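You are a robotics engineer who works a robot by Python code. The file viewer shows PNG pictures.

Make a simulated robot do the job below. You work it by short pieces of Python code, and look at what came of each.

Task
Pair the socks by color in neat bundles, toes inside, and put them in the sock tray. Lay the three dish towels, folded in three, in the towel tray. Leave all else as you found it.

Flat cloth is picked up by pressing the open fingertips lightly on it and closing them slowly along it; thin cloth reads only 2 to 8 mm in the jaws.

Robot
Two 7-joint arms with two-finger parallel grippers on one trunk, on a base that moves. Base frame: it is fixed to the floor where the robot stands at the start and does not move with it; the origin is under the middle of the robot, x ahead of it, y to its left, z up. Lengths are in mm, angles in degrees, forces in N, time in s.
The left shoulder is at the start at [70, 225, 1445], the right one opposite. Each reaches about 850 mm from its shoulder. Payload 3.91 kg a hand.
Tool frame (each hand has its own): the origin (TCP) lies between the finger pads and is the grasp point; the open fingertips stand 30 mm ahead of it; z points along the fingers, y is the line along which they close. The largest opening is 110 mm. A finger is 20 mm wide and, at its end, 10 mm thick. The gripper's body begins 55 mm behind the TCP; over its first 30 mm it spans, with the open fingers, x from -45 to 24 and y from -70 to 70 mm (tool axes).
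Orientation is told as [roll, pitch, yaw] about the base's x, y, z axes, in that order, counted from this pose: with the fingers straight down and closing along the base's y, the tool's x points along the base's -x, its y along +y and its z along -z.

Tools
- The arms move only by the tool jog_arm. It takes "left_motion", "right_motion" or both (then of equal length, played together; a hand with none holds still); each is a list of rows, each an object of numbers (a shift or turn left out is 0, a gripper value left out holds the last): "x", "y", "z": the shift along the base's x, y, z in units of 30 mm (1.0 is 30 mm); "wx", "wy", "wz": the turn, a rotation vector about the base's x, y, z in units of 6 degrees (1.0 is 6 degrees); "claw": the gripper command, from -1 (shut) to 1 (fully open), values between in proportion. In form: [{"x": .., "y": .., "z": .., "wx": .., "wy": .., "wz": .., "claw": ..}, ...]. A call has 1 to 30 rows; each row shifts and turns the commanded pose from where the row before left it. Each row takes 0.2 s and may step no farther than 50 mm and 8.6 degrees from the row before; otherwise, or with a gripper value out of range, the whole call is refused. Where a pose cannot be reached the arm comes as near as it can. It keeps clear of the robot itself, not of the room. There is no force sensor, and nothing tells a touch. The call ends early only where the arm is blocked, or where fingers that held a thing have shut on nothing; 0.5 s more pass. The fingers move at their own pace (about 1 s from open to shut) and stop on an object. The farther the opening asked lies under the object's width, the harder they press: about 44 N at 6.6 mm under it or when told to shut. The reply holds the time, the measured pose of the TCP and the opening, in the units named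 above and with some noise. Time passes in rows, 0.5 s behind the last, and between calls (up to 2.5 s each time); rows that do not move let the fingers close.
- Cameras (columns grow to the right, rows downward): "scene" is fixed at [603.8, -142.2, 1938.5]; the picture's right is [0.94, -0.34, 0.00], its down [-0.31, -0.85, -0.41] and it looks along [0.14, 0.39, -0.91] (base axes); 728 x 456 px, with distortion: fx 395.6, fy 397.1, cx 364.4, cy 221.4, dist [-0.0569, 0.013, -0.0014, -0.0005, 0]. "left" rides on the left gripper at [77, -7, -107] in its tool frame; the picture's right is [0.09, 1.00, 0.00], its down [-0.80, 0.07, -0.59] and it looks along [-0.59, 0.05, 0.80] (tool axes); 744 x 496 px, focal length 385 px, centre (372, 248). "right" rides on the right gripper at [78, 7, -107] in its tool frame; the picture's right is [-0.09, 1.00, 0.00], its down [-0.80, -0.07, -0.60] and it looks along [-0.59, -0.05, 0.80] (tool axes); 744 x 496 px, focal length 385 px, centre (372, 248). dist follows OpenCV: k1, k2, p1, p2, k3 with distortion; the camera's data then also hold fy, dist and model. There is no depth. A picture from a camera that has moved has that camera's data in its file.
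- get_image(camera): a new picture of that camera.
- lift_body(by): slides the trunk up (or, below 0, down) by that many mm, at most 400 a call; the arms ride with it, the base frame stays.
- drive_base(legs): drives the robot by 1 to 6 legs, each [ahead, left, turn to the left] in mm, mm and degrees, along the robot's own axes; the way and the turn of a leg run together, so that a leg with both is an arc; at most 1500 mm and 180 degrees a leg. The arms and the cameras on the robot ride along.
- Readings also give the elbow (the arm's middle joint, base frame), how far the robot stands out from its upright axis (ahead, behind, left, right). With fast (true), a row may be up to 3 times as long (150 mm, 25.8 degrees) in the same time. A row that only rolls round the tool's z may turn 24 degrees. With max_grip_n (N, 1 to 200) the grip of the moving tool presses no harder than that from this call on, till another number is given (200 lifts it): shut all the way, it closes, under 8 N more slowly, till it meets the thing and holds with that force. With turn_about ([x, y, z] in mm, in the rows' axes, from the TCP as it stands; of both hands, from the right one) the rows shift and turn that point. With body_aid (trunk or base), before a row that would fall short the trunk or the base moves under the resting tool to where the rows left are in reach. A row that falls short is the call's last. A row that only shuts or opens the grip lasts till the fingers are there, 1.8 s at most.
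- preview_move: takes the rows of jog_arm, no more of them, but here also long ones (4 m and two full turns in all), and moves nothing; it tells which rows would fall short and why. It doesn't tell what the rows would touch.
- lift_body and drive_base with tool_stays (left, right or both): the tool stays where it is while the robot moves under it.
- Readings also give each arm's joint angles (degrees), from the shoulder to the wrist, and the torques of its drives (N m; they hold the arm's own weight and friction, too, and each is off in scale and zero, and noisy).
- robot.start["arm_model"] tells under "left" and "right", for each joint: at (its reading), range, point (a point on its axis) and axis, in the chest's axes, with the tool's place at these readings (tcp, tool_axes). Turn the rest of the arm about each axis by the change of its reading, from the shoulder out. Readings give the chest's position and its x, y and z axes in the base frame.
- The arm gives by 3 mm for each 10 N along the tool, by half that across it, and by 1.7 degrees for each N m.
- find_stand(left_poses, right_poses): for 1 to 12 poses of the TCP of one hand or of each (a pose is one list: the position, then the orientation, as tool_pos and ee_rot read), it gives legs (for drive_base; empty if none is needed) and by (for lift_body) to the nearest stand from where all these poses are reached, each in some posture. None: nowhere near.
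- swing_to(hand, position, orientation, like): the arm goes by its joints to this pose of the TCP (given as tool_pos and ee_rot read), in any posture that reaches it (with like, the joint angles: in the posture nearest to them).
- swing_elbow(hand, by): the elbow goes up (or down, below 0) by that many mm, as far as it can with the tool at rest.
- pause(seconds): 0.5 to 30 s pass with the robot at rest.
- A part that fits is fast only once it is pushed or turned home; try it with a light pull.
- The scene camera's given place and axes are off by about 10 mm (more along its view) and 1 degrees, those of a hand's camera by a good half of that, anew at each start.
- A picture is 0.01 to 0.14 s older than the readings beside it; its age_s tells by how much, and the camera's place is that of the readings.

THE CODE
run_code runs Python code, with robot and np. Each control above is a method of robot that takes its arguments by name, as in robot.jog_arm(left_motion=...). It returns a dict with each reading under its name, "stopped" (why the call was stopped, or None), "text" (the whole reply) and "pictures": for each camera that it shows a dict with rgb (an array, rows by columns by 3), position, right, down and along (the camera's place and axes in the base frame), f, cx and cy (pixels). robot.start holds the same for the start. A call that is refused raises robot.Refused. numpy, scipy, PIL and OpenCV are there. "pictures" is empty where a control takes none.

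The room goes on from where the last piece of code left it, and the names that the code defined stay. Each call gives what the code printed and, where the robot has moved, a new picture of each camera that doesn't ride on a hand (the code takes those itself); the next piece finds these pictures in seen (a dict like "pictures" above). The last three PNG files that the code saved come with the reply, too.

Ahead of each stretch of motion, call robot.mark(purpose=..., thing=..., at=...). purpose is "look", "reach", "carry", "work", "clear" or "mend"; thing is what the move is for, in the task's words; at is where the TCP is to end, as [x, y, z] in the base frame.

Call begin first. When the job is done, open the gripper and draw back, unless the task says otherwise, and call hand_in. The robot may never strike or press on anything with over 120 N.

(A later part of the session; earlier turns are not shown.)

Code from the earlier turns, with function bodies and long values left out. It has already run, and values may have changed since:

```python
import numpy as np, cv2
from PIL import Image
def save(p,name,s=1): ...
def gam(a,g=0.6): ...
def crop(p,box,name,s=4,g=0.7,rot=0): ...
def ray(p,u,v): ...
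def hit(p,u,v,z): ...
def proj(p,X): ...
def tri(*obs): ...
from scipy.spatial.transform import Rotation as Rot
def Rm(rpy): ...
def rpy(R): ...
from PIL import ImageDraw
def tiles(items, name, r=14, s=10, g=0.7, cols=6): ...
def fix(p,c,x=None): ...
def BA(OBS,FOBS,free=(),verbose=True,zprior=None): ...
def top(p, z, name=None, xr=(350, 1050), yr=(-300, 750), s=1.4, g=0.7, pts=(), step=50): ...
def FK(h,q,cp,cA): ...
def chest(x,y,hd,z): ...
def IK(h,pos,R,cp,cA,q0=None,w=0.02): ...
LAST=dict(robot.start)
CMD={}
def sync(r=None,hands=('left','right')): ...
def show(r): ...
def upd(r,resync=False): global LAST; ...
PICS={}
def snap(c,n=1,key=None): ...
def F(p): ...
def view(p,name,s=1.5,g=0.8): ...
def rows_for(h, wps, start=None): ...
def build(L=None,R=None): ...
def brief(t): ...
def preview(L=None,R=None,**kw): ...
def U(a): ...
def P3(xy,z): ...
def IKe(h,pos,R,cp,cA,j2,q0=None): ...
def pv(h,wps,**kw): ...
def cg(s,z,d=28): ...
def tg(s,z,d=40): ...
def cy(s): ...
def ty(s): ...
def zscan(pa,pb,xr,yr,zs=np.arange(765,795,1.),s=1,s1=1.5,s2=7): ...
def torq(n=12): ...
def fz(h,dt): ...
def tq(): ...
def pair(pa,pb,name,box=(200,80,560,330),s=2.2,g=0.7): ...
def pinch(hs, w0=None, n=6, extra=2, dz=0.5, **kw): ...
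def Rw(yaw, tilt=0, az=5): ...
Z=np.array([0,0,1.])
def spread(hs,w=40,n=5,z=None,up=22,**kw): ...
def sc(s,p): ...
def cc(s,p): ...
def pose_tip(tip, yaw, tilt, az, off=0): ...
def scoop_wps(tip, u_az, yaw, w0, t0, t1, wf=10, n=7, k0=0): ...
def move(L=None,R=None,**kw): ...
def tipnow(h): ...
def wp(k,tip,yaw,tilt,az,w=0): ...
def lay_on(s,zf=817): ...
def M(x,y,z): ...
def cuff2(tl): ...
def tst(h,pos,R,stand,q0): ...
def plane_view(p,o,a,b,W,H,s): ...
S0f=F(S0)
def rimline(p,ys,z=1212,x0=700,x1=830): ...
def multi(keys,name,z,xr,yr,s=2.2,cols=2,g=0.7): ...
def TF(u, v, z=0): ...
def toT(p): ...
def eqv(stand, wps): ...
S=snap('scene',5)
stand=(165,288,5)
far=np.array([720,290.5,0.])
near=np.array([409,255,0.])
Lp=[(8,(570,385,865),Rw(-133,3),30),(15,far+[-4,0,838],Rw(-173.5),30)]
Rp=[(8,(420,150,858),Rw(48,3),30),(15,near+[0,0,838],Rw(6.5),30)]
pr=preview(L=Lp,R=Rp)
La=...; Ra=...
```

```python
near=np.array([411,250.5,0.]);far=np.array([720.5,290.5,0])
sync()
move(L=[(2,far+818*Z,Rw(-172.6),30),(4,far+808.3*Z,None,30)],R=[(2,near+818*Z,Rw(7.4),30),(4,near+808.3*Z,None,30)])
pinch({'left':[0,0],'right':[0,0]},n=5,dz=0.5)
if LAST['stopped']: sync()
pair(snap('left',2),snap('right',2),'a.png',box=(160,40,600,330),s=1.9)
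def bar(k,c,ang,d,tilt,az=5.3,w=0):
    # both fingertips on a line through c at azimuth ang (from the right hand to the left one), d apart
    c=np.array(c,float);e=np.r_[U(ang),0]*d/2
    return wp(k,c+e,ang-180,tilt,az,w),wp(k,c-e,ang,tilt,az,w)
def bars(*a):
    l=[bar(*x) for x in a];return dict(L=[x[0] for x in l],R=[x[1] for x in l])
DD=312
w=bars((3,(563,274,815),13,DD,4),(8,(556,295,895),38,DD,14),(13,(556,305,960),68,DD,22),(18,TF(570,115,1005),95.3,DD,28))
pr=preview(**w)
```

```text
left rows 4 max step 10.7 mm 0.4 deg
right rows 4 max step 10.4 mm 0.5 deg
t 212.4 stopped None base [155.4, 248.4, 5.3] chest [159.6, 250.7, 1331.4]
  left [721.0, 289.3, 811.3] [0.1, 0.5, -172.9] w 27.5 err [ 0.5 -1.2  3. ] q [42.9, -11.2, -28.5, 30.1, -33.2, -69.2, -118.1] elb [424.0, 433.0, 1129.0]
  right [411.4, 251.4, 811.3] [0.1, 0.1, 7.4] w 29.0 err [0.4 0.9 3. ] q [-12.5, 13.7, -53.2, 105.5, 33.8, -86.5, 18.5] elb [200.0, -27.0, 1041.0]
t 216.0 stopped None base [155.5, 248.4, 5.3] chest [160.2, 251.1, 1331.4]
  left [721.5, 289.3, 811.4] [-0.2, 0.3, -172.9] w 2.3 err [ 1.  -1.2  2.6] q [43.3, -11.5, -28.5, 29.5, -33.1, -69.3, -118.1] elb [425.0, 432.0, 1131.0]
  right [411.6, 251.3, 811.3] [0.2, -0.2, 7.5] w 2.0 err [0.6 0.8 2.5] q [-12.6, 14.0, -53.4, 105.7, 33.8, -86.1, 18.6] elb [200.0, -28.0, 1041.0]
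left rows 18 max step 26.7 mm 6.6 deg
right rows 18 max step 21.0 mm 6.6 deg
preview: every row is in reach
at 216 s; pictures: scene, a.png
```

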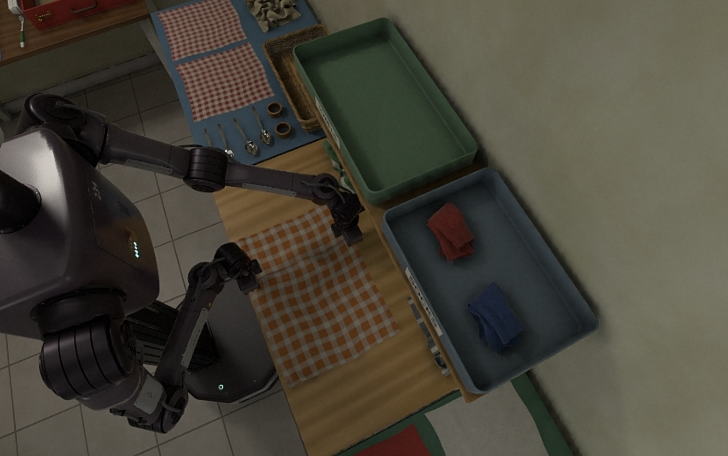

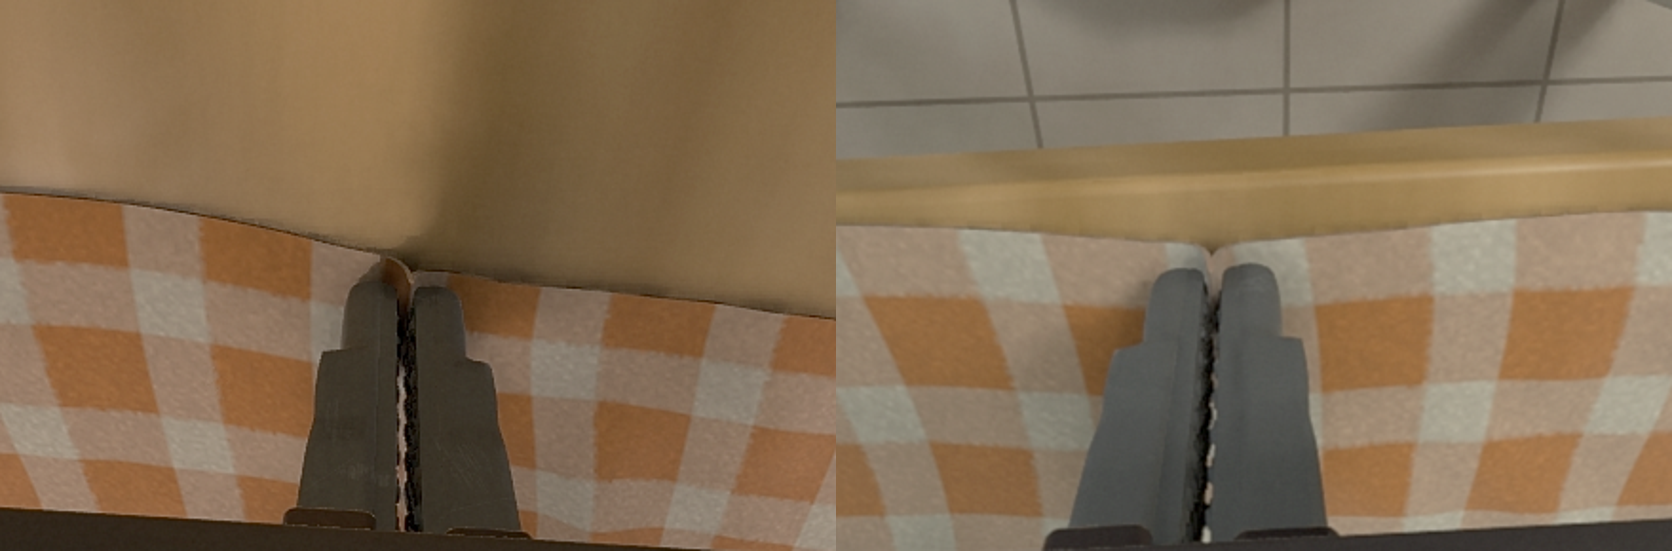

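```python
robot.mark(purpose='carry',thing='orange dish towel',at=list(TF(820,390,1190)))
move(**w)
if not LAST['stopped']:
    r=upd(robot.lift_body(by=112),True)
La=snap('left',2);Ra=snap('right',2);view(La,'a.png',1.2);view(Ra,'b.png',1.2);S=snap('scene',3);crop(S,(200,110,450,380),'c.png',4)
```

```text
left rows 18 max step 26.7 mm 6.6 deg
right rows 18 max step 21.0 mm 6.6 deg
t 220.8 stopped None base [155.5, 248.4, 5.3] chest [159.6, 251.2, 1332.0]
  left [530.8, 468.1, 1032.0] [27.8, 0.1, -85.0] w 2.0 err [-0.1 -0.4  0.5] q [-20.0, 2.3, -3.1, 139.7, -23.6, -92.0, -62.8] elb [122.0, 485.0, 1044.1]
  right [560.3, 158.4, 1030.9] [-28.0, 0.3, 95.3] w 2.0 err [ 0.5  0.5 -0.6] q [-12.3, 13.8, -18.2, 136.8, -21.8, -95.0, -45.9] elb [210.0, -36.0, 1042.0]
t 222.8 stopped None base [155.4, 248.4, 5.3] chest [160.0, 251.4, 1443.4]
  left [530.7, 468.7, 1143.2] [27.8, 0.1, -85.1] w 2.0 err [0. 0. 0.] q [-20.1, 3.1, -3.7, 139.8, -21.5, -91.9, -64.1] elb [121.0, 489.0, 1155.0]
  right [560.3, 158.7, 1141.9] [-27.9, 0.2, 95.3] w 2.0 err [0. 0. 0.] q [-12.3, 13.6, -18.1, 136.8, -22.3, -95.0, -45.5] elb [209.0, -35.0, 1153.0]
at 224 s; pictures: scene, a.png, b.png, c.png
```

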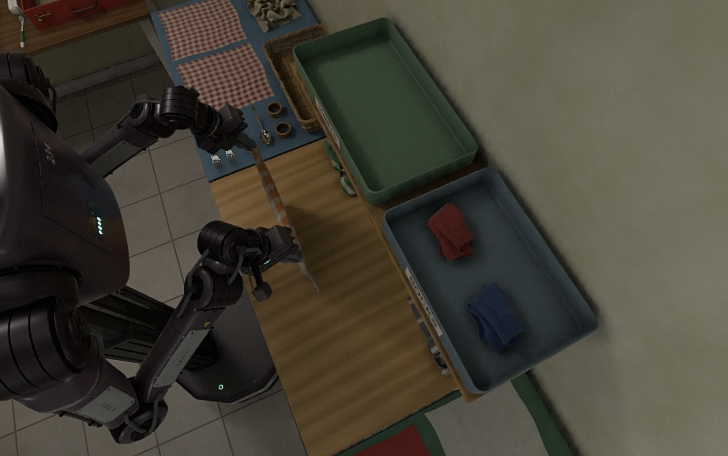

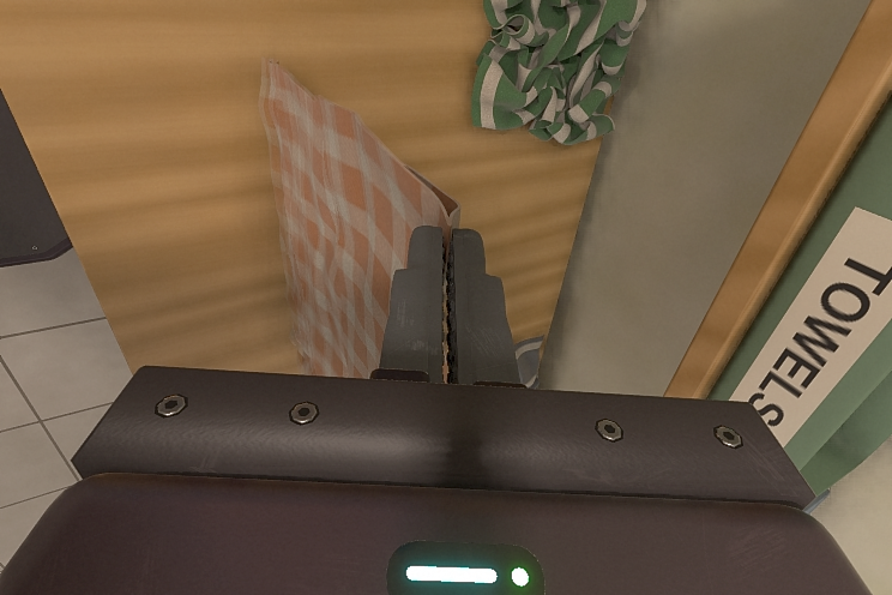

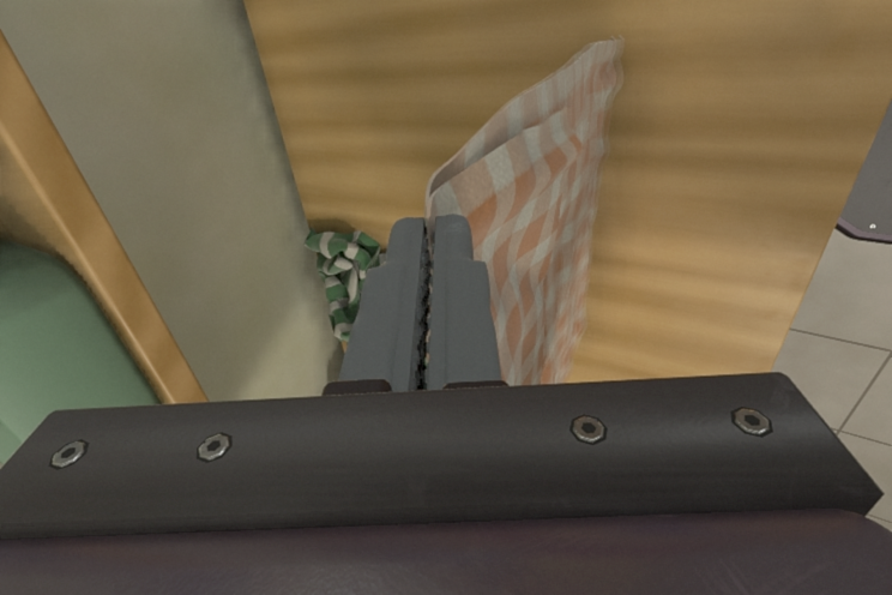

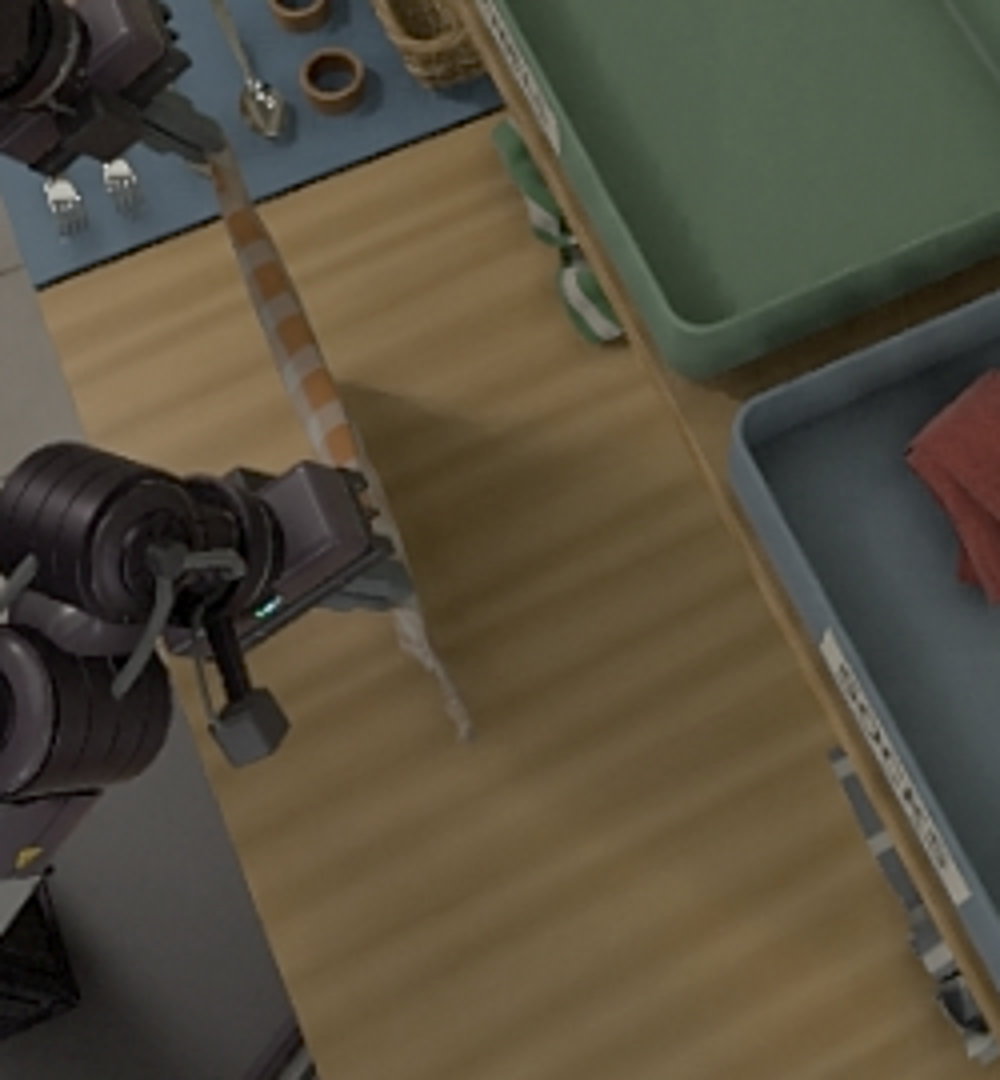

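```python
PICS['g_l1']=La
def topT(p,z,name,ur,vr,s=2,g=0.7,step=25,pts=()):
    us=np.arange(ur[1],ur[0],-1/s);vs=np.arange(vr[1],vr[0],-1/s);V,Uu=np.meshgrid(vs,us);e=U(95.3);f_=U(5.3)
    Q=np.stack([Uu+V*e[0],200+V*e[1]+0*Uu,np.full_like(V,z)],-1)
    uv=proj(p,Q).astype(np.float32);uv[((Q-p['position'])@p['along'])<=10]=-10
    im=Image.fromarray(cv2.remap(gam(p['rgb'],g),uv[...,0],uv[...,1],cv2.INTER_CUBIC));d=ImageDraw.Draw(im,'RGBA')
    for x in range(int(np.ceil(ur[0]/step))*step,ur[1],step):
        d.line([0,(ur[1]-x)*s,im.width,(ur[1]-x)*s],fill=(255,255,255,40));d.text((2,(ur[1]-x)*s-11),str(x),fill=(255,255,0))
    for y in range(int(np.ceil(vr[0]/step))*step,vr[1],step):
        d.line([(vr[1]-y)*s,0,(vr[1]-y)*s,im.height],fill=(255,255,255,40));d.text(((vr[1]-y)*s+2,2),str(y),fill=(255,255,0))
    im.save(name)
# tray frame: a ahead along 5.3 deg, b to the left, origin at (0,0)
def G(a,b,z): return P3(a*U(5.3)+b*U(95.3),z)
def toG(p): return np.array([np.array(p[:2])@U(5.3),np.array(p[:2])@U(95.3)])
def topG(p,z,name,ar,br,s=2,g=0.7,step=25):
    Rz=Rot.from_euler('z',-5.3,degrees=True).as_matrix();q=dict(p)
    for k in('position','right','down','along'): q[k]=Rz@np.array(p[k])
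    return top(q,z,name,xr=ar,yr=br,s=s,g=g,step=step)
topG(S0f,1212,'a.png',(720,1080),(80,640),s=2.4)
for z in(1145,1150,1155):
    print(z,'shelf top edge (left cam)',[toG(hit(F(La),u/1.2,v/1.2,z)).round() for u,v in((892,25),(692,396))],'scene',[toG(hit(S0f,u/2.5,v/2.5,z)).round() for u,v in((1172,1003),(903,490))],'tray back floor line',[toG(hit(S0f,u/2.5,v/2.5,z)).round() for u,v in((975,100),(1160,380))])
for z in(1205,1212,1220): print(z,'rim',[toG(hit(F(La),u/1.2,v/1.2,z)).round() for u,v in((892,365),(805,488))],[toG(hit(S0f,u/2.5,v/2.5,z)).round() for u,v in((745,160),(905,455))])
```

```text
1145 shelf top edge (left cam) [array([745., 496.]), array([759., 294.])] scene [array([ 768., -295.]), array([764., 167.])] tray back floor line [array([1035.,  567.]), array([1033.,  172.])]
1150 shelf top edge (left cam) [array([732., 496.]), array([746., 305.])] scene [array([ 766., -295.]), array([763., 165.])] tray back floor line [array([1033.,  562.]), array([1030.,  170.])]
1155 shelf top edge (left cam) [array([720., 496.]), array([733., 316.])] scene [array([ 765., -294.]), array([762., 163.])] tray back floor line [array([1030.,  558.]), array([1027.,  167.])]
1205 rim [array([777., 369.]), array([866., 206.])] [array([762., 529.]), array([766., 168.])]
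1212 rim [array([721., 397.]), array([790., 269.])] [array([760., 522.]), array([765., 165.])]
1220 rim [array([657., 429.]), array([704., 341.])] [array([758., 514.]), array([763., 161.])]
at 224 s; pictures: a.png
```

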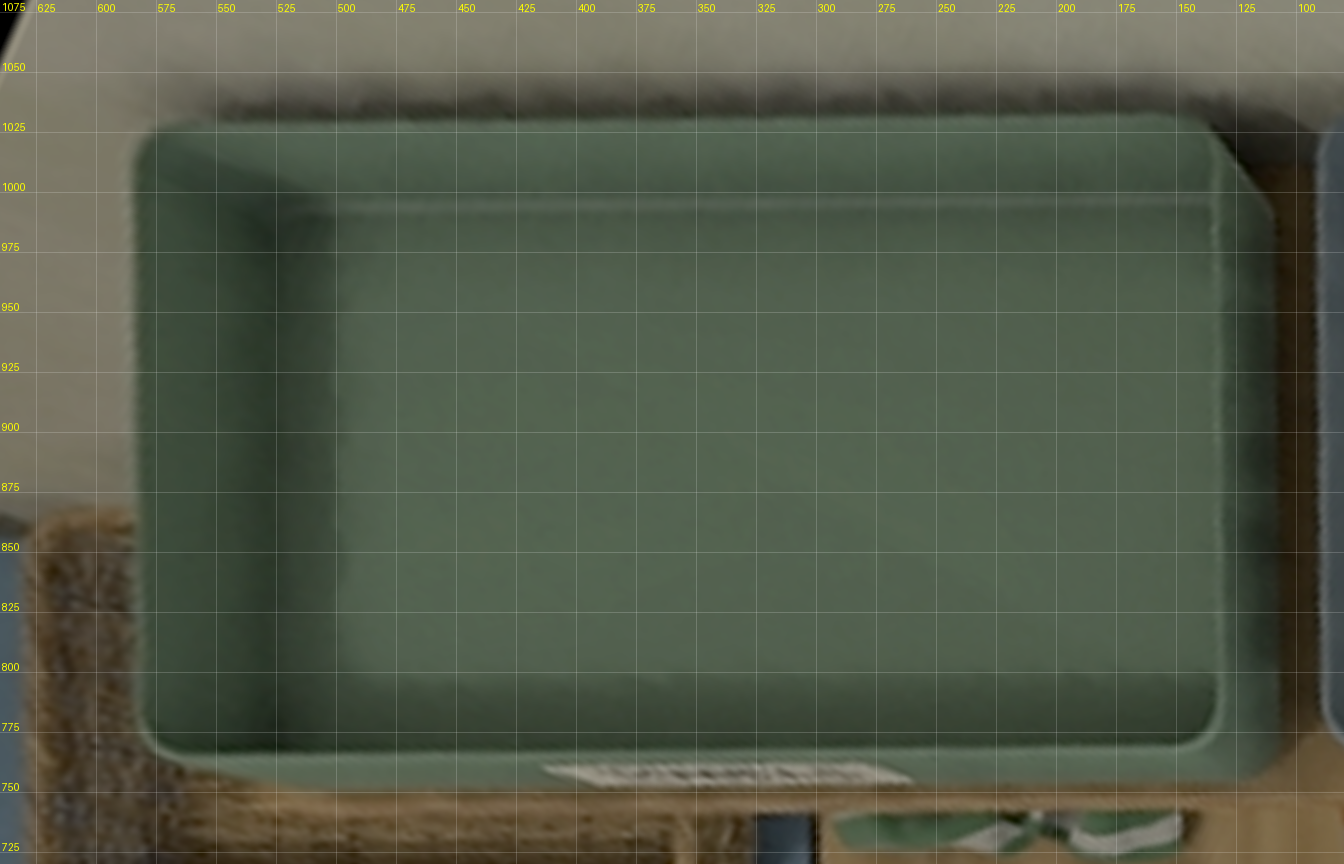

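```python
ZF=1155.;BC=357.
def gb(k,a,z,tilt,b=None,d=None): return (k,G(a,BC if b is None else b,z),95.3,DD if d is None else d,tilt)
A0=824
up=[gb(6,640,1300,55,300),gb(12,680,1480,76,345),gb(15,715,1545,80),gb(20,A0-10,1535,72)]
lay=[gb(3,A0-2,ZF+322,68),gb(6,A0+45,ZF+275,64),gb(12,A0+148,ZF+178,56),gb(14,A0+140,ZF+152,52),gb(21,A0+40,ZF+58,28),gb(25,A0-4,ZF+10,18)]
def sh(l,k0,sc=1): return [(int(round(x[0]*sc))+k0,)+x[1:] for x in l]
pr=preview(**bars(*(sh(up,0,.5)+sh(lay,10,.75))))
```

```text
left rows 29 max step 68.8 mm 10.4 deg
right rows 29 max step 69.2 mm 10.4 deg
preview: left hand would fall short: row 2, 3, 4, 5, 6, 7, 8, 9 (row 2: joint 4, 5 at its end (1 is at the shoulder); short by 39.0 mm and 6.0 degrees; another posture of the arm reaches the last pose; with body_aid the robot looks for a place from which the rows are in reach)
at 225 s; pictures: scene
```

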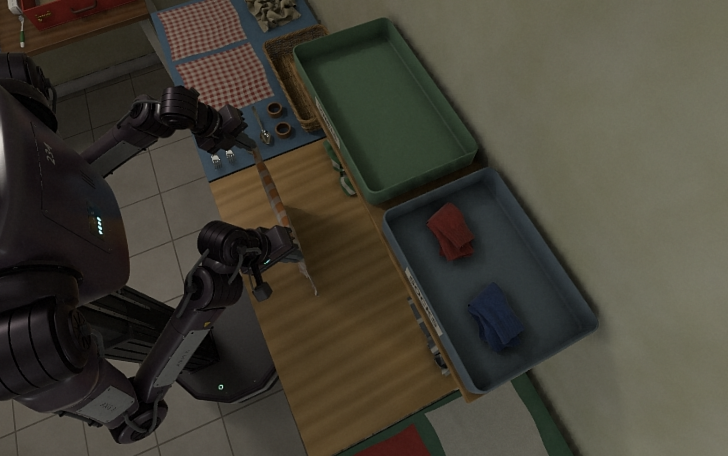

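```python
up=[gb(5,675,1190,36,290),gb(9,715,1320,50,335),gb(13,728,1460,66),gb(16,745,1540,74),gb(21,A0-10,1535,70)]
pr=preview(**bars(*(sh(up,0,.5)+sh(lay,11,.75))))
w=bars(*up);pr=preview(**w)
```

```text
left rows 30 max step 72.1 mm 8.5 deg
right rows 30 max step 72.1 mm 8.5 deg
preview: every row is in reach
left rows 21 max step 37.8 mm 4.3 deg
right rows 21 max step 37.8 mm 4.3 deg
preview: every row is in reach
at 225 s; pictures: scene
```

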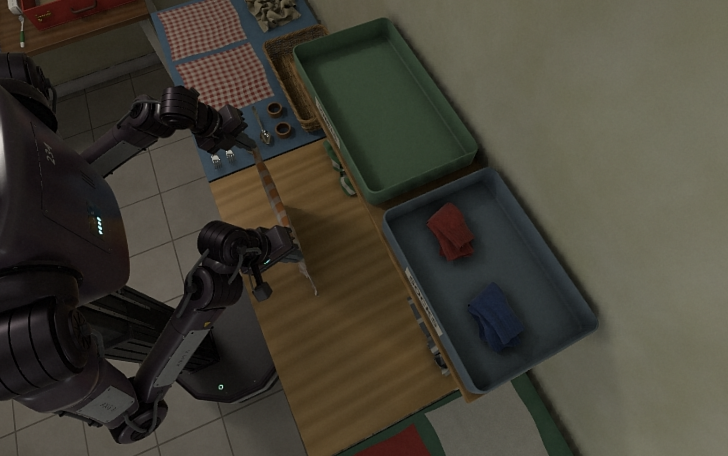

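```python
w=bars(*sh(up,0,1.25));move(**w)
La=snap('left',1);Ra=snap('right',1);view(La,'a.png',1.2);view(Ra,'b.png',1.2)
```

```text
left rows 26 max step 30.0 mm 3.4 deg
right rows 26 max step 30.0 mm 3.4 deg
t 231.5 stopped None base [155.5, 248.4, 5.3] chest [163.9, 252.4, 1443.3]
  left [734.7, 582.2, 1546.1] [70.4, -0.2, -84.3] w 2.0 err [-0.4 -1.2  0.8] q [51.8, -4.5, 11.9, 115.2, -7.3, -95.7, -95.1] elb [455.0, 485.0, 1274.0]
  right [762.5, 272.2, 1546.2] [-70.3, 0.0, 95.3] w 2.0 err [-1.4 -0.5  0.9] q [61.9, 0.5, -26.6, 105.3, -24.7, -98.0, -39.1] elb [519.0, 64.0, 1318.0]
at 232 s; pictures: scene, a.png, b.png
```

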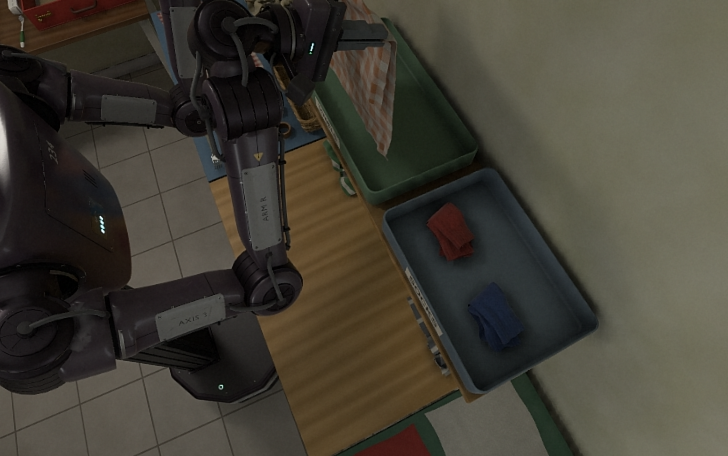

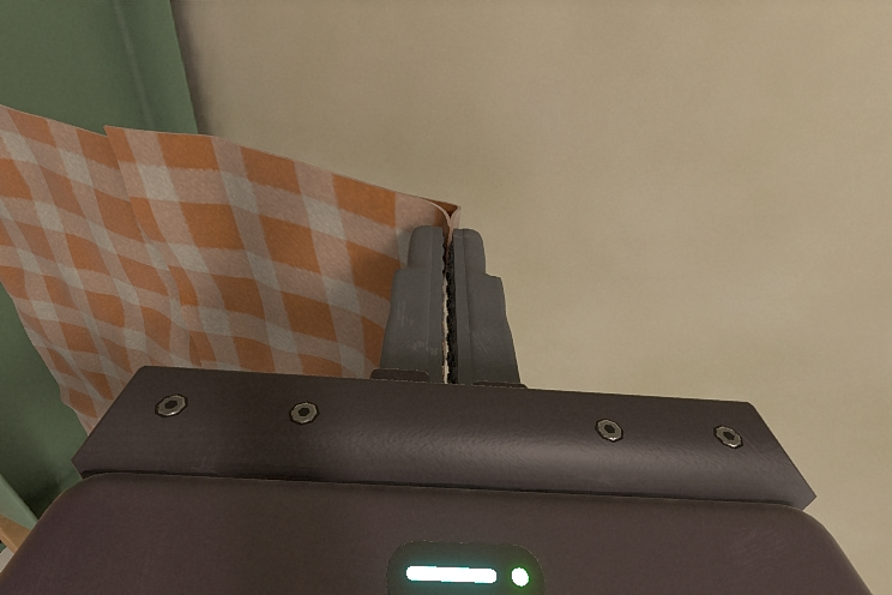

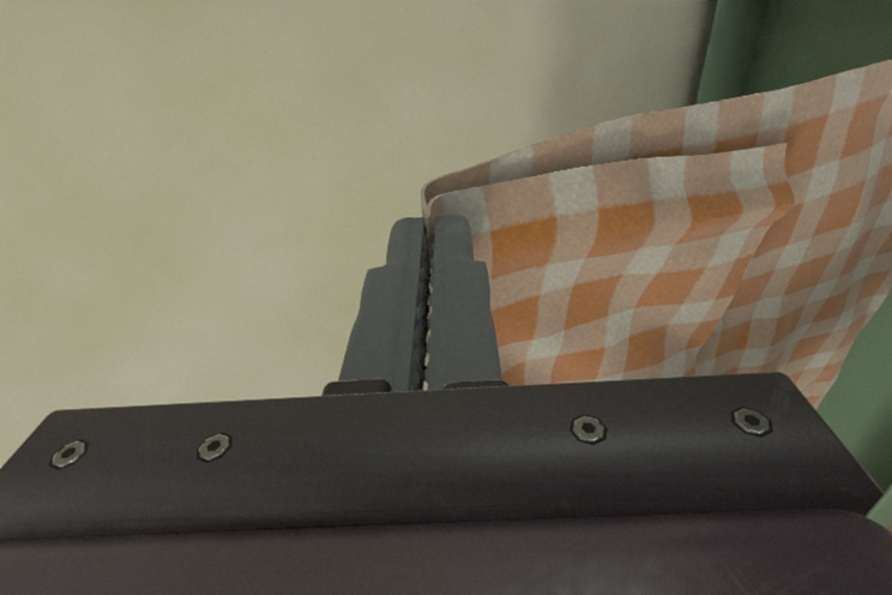

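```python
S=snap('scene',1);crop(S,(290,0,490,210),'a.png',4)
print(toG(hit(F(S),386,157,1222)).round(),toG(hit(F(seen['scene']|{'cam':'scene'}),386,157,1222)).round())
Ra=snap('right',1);La=snap('left',1)
def side(p,b,name,ar=(740,1050),zr=(1130,1560),s=1.6):
    # the picture laid on the upright plane b = const of the tray frame
    im=Image.fromarray(plane_view(F(p),G(ar[0],b,zr[1]),np.r_[U(5.3),0],(0,0,-1),ar[1]-ar[0],zr[1]-zr[0],2));d=ImageDraw.Draw(im,'RGBA')
    for a in range(750,ar[1],50): d.line([(a-ar[0])*2,0,(a-ar[0])*2,im.height],fill=(255,255,255,60));d.text(((a-ar[0])*2+2,2),str(a),fill=(255,255,0))
    for z in range(1150,zr[1],50): d.line([0,(zr[1]-z)*2,im.width,(zr[1]-z)*2],fill=(255,255,255,60));d.text((2,(zr[1]-z)*2-11),str(z),fill=(255,255,0))
    return np.array(im)
Image.fromarray(np.hstack([side(S,BC-169,0),side(Ra,BC-169,0),side(La,BC+169,0)])).save('b.png')
```

```text
[833. 193.] [833. 193.]
at 234 s; pictures: a.png, b.png
```

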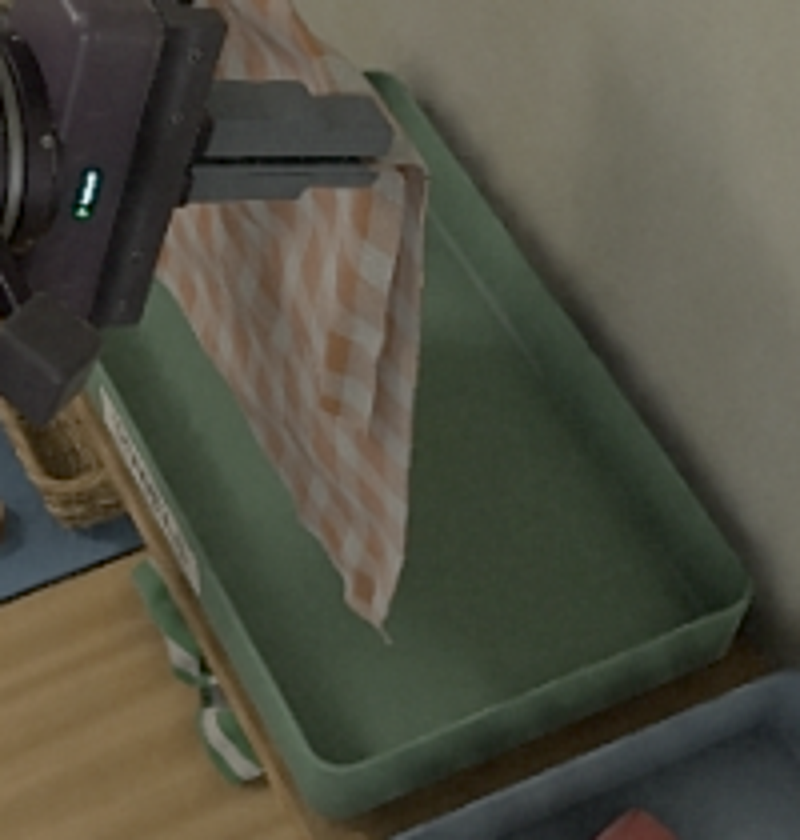

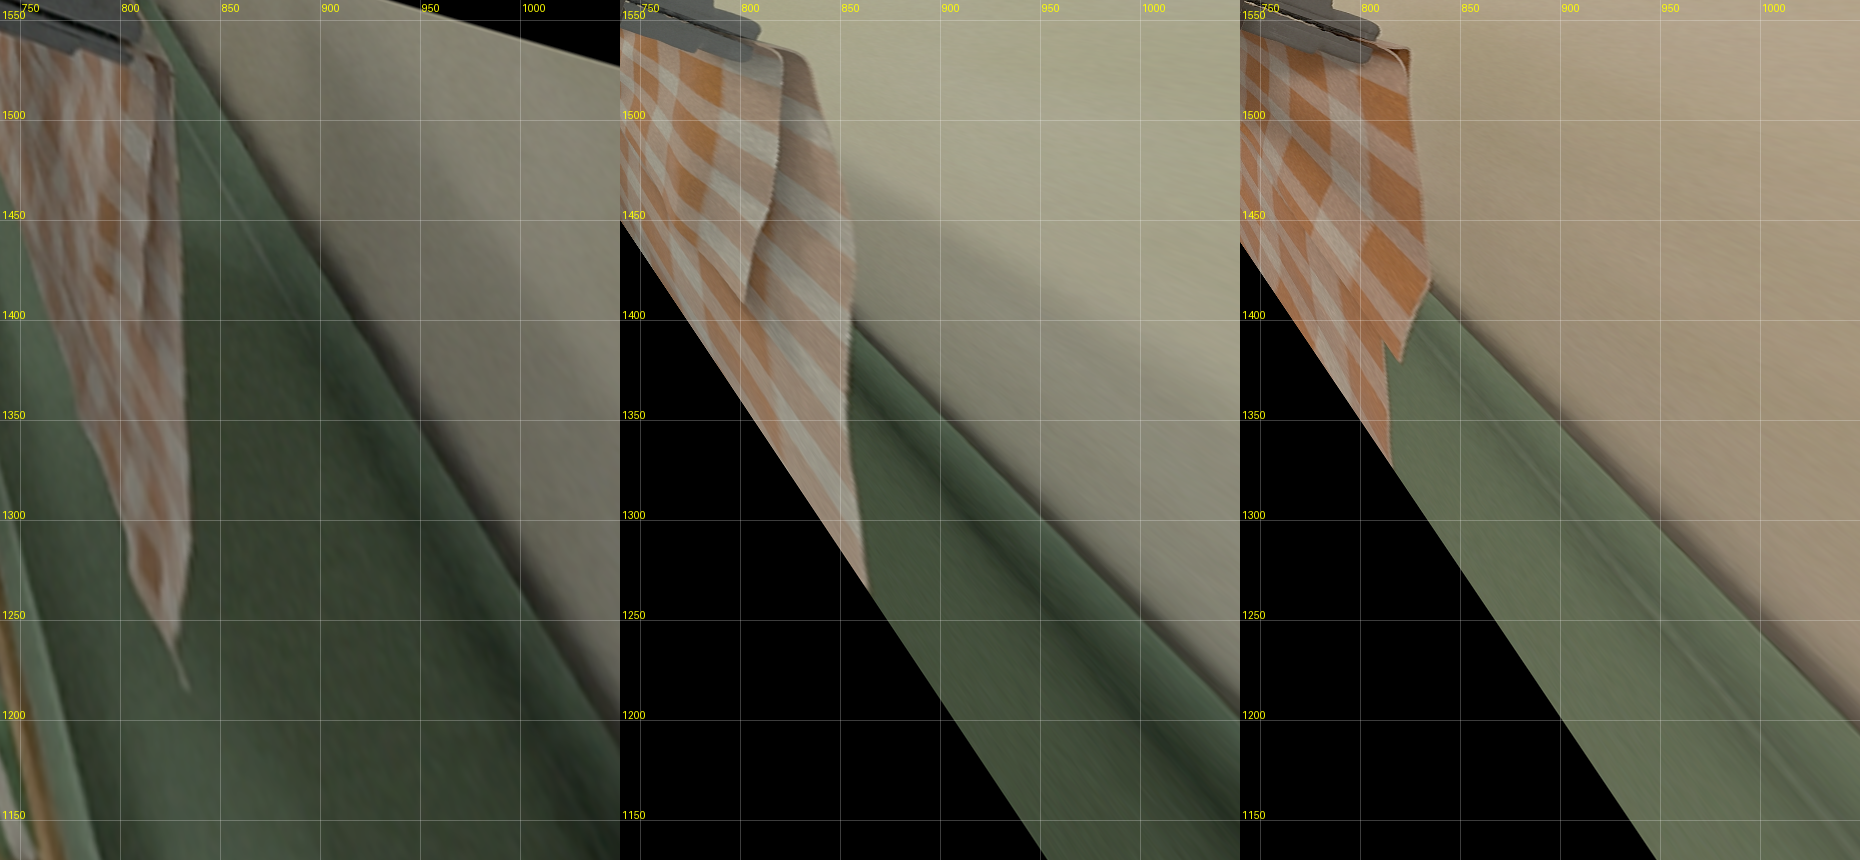

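```python
robot.mark(purpose='work',thing='lay and fold the orange dish towel in three in the towel tray',at=list(G(950,BC-156,1350)))
lay1=[gb(3,808,1484,68),gb(6,838,1462,66),gb(9,880,1424,62),gb(16,970,ZF+180,55)]
w=bars(*lay1);pr=preview(**w)
if 'every row' in pr['text']:
    move(**w)
    S=snap('scene',2);La=snap('left',1);Ra=snap('right',1);view(La,'a.png',1.2);view(Ra,'b.png',1.2)
    Image.fromarray(np.hstack([side(S,BC-169,0,zr=(1130,1400)),side(Ra,BC-169,0,zr=(1130,1400)),side(La,BC+169,0,zr=(1130,1400))])).save('c.png')
```

```text
left rows 16 max step 21.2 mm 1.5 deg
right rows 16 max step 21.2 mm 1.5 deg
preview: every row is in reach
left rows 16 max step 21.2 mm 1.5 deg
right rows 16 max step 21.2 mm 1.5 deg
t 237.3 stopped None base [155.5, 248.4, 5.3] chest [164.9, 252.8, 1443.8]
  left [893.3, 597.4, 1352.6] [55.4, 0.1, -84.4] w 2.0 err [-0.7 -0.7  0.4] q [48.2, 0.8, 8.1, 79.9, -4.7, -72.5, -93.3] elb [442.0, 510.0, 1259.0]
  right [921.2, 286.9, 1353.3] [-55.2, -0.3, 95.2] w 2.0 err [-1.6 -0.6  1.1] q [61.7, 3.4, -34.3, 69.2, -20.5, -71.2, -36.2] elb [519.0, 52.0, 1316.0]
at 238 s; pictures: scene, a.png, b.png, c.png
```

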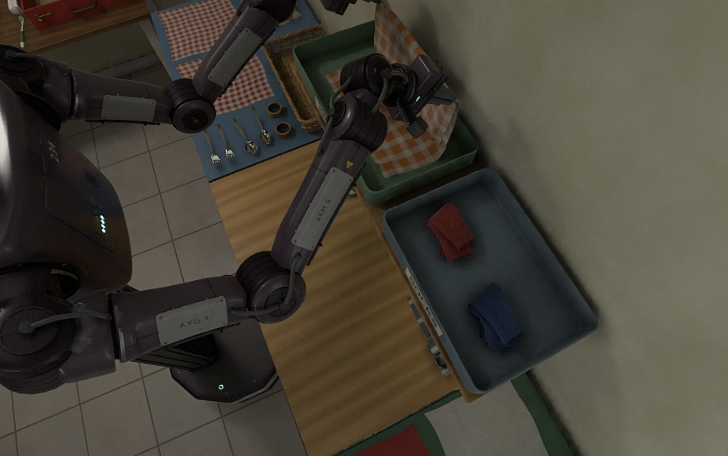

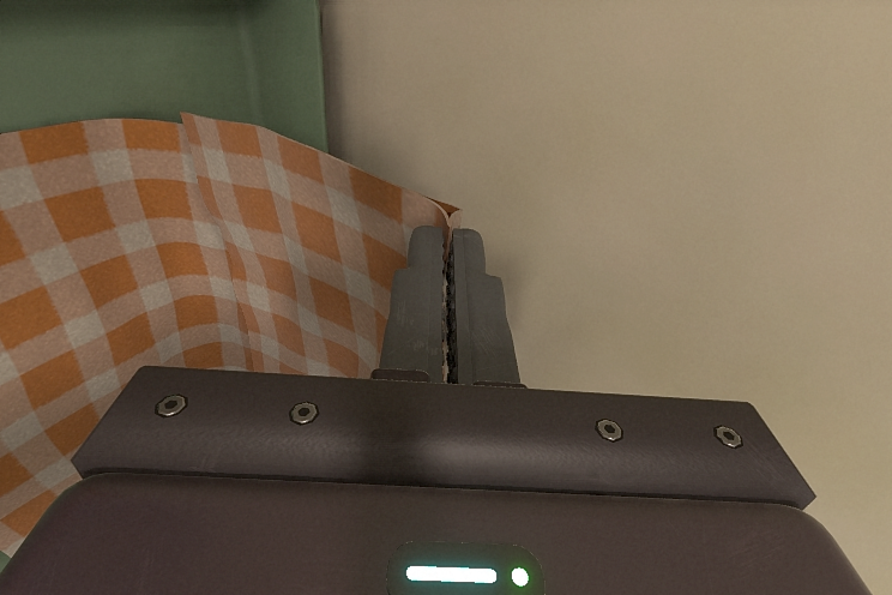

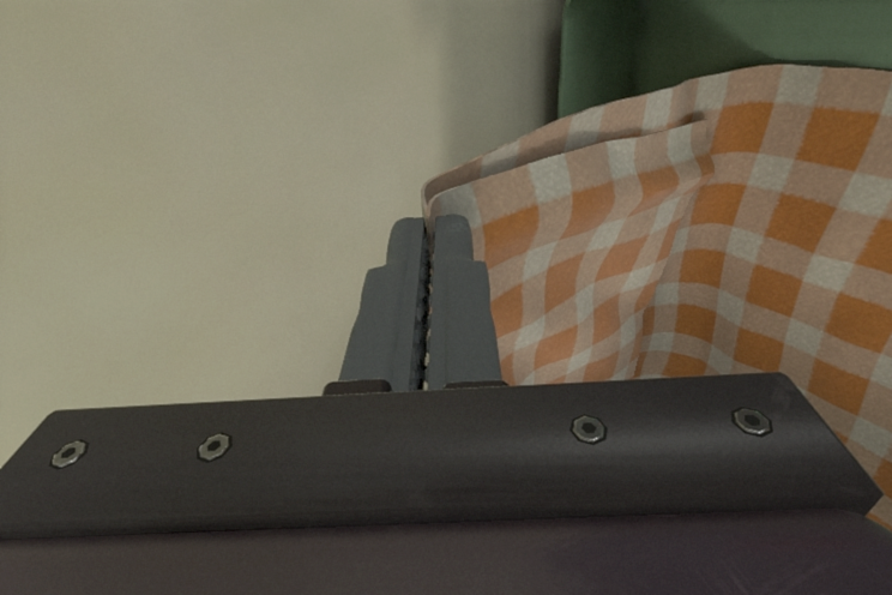

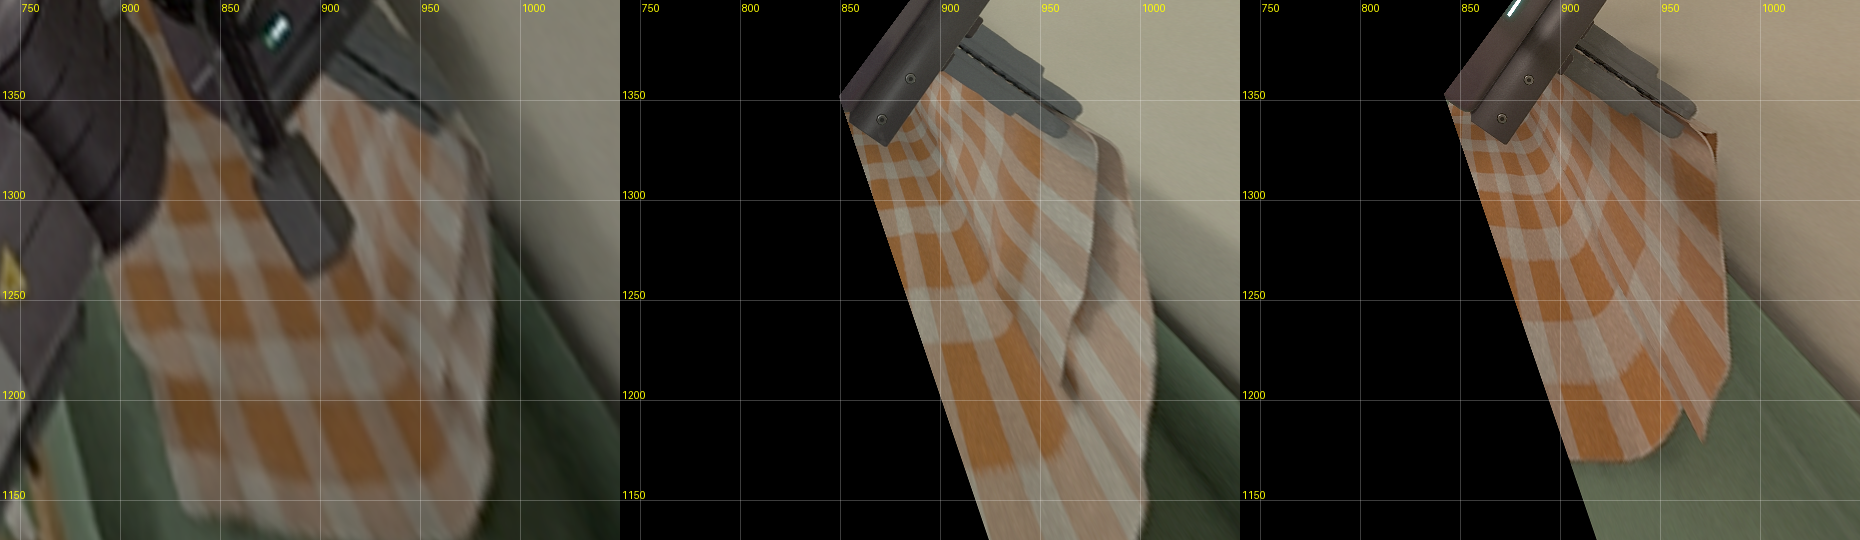

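```python
ims=[]
for p in(S,La,Ra):
    topG(F(p),1156,'tmp.jpg',(760,1040),(130,590),s=2);ims.append(np.array(Image.open('tmp.jpg')))
Image.fromarray(np.vstack([np.hstack([ims[0],ims[0]*0]),np.hstack(ims[1:])])).save('a.png')
```

```text
at 238 s; pictures: a.png
```

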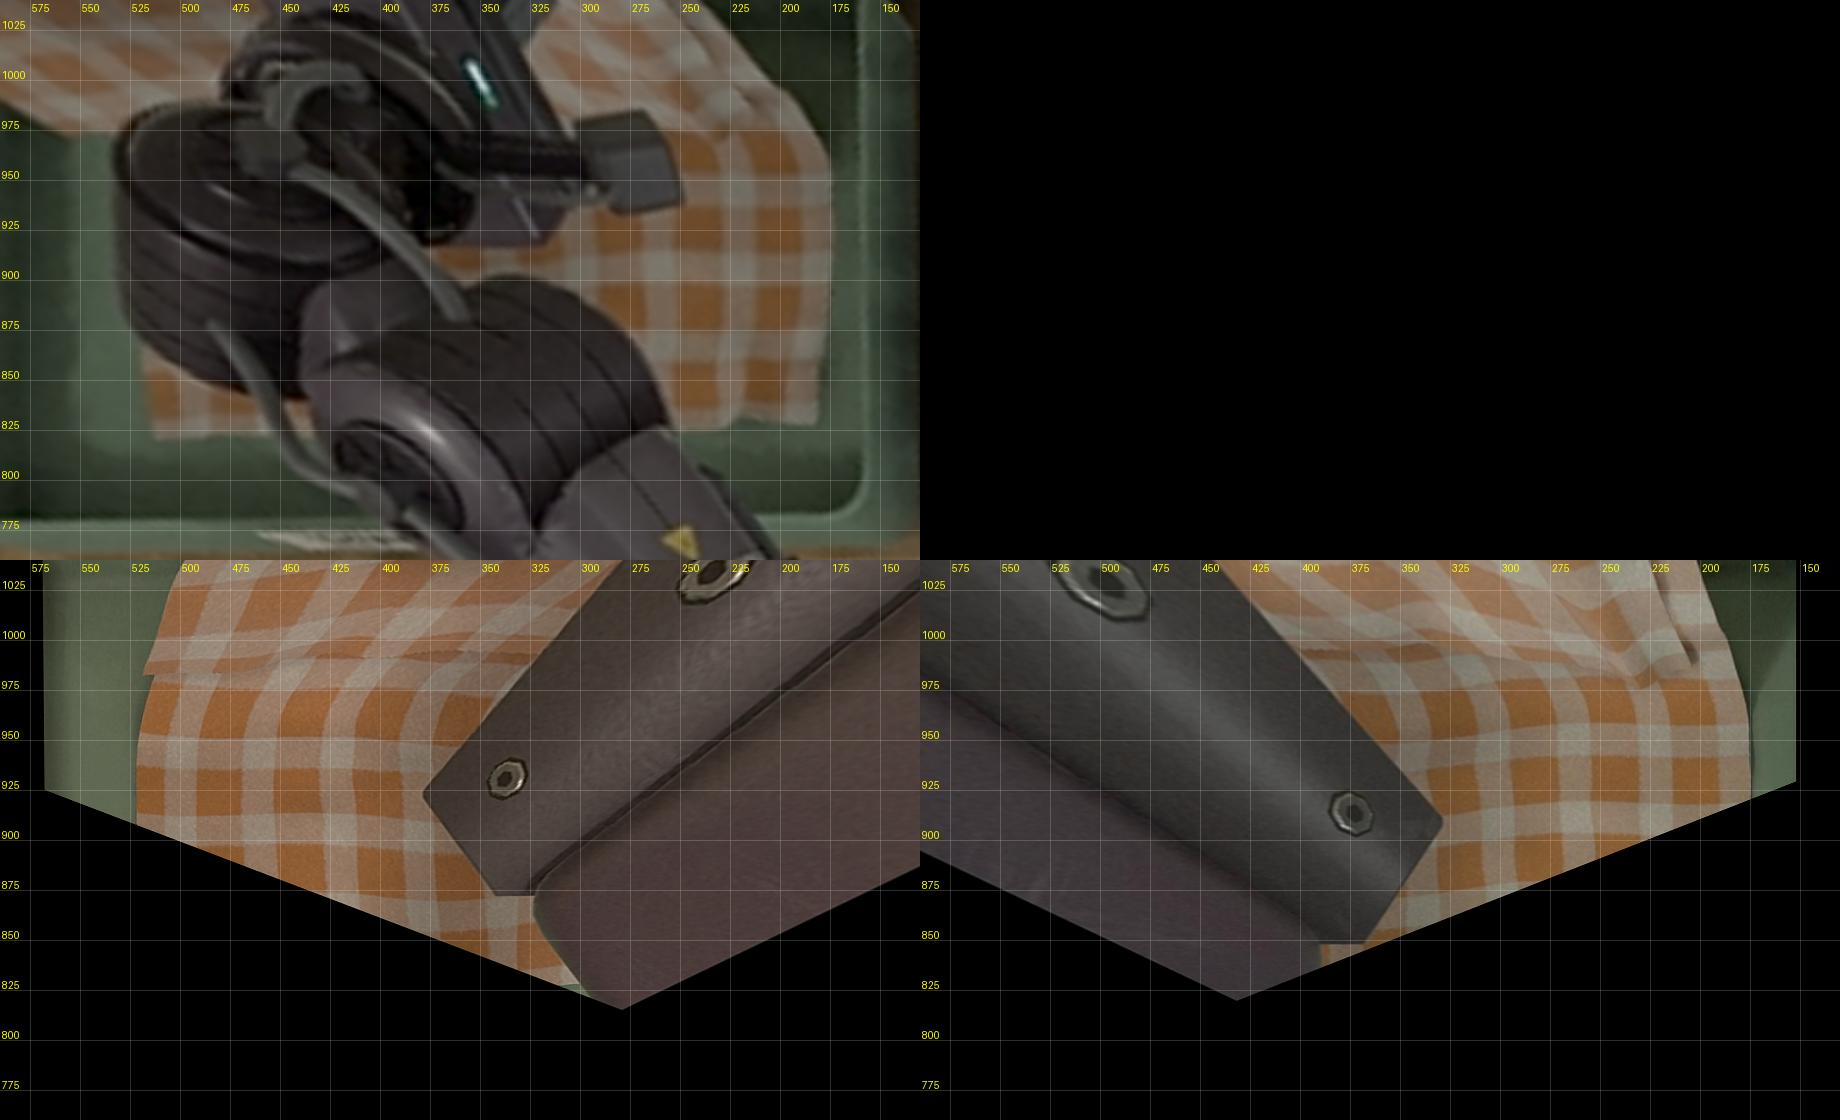

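```python
def gb2(k,a,z,tilt,b,ang): return (k,G(a,b,z),ang,DD,tilt)
lay2=[gb2(3,958,ZF+158,52,353,95.6),gb2(6,932,ZF+130,45,351,96),gb2(12,868,ZF+66,29,350,96.2),gb2(16,830,ZF+28,20,350,96.2),gb2(19,816,ZF+11,17,350,96.2)]
w=bars(*lay2);pr=preview(**w)
if 'every row' in pr['text']:
    move(**w)
    S=snap('scene',2);La=snap('left',1);Ra=snap('right',1);view(La,'a.png',1.2);view(Ra,'b.png',1.2)
    topG(F(S),1162,'c.png',(760,1040),(130,590),s=2.5)
```

```text
left rows 19 max step 14.2 mm 2.8 deg
right rows 19 max step 14.2 mm 2.8 deg
preview: every row is in reach
left rows 19 max step 14.2 mm 2.8 deg
right rows 19 max step 14.2 mm 2.8 deg
t 242.3 stopped None base [155.5, 248.4, 5.3] chest [163.9, 252.9, 1443.8]
  left [754.6, 577.4, 1195.4] [17.5, 0.0, -83.7] w 2.0 err [-0.  -0.8  0.7] q [32.8, 0.7, 7.2, 89.9, -6.0, -105.0, -90.2] elb [385.0, 504.0, 1203.0]
  right [786.9, 267.4, 1196.2] [-17.2, 0.2, 96.2] w 2.0 err [-1.4 -0.6  1.5] q [39.5, -12.5, -9.3, 77.3, -35.0, -103.7, -43.4] elb [442.0, 119.0, 1231.0]
at 242 s; pictures: scene, a.png, b.png, c.png
```

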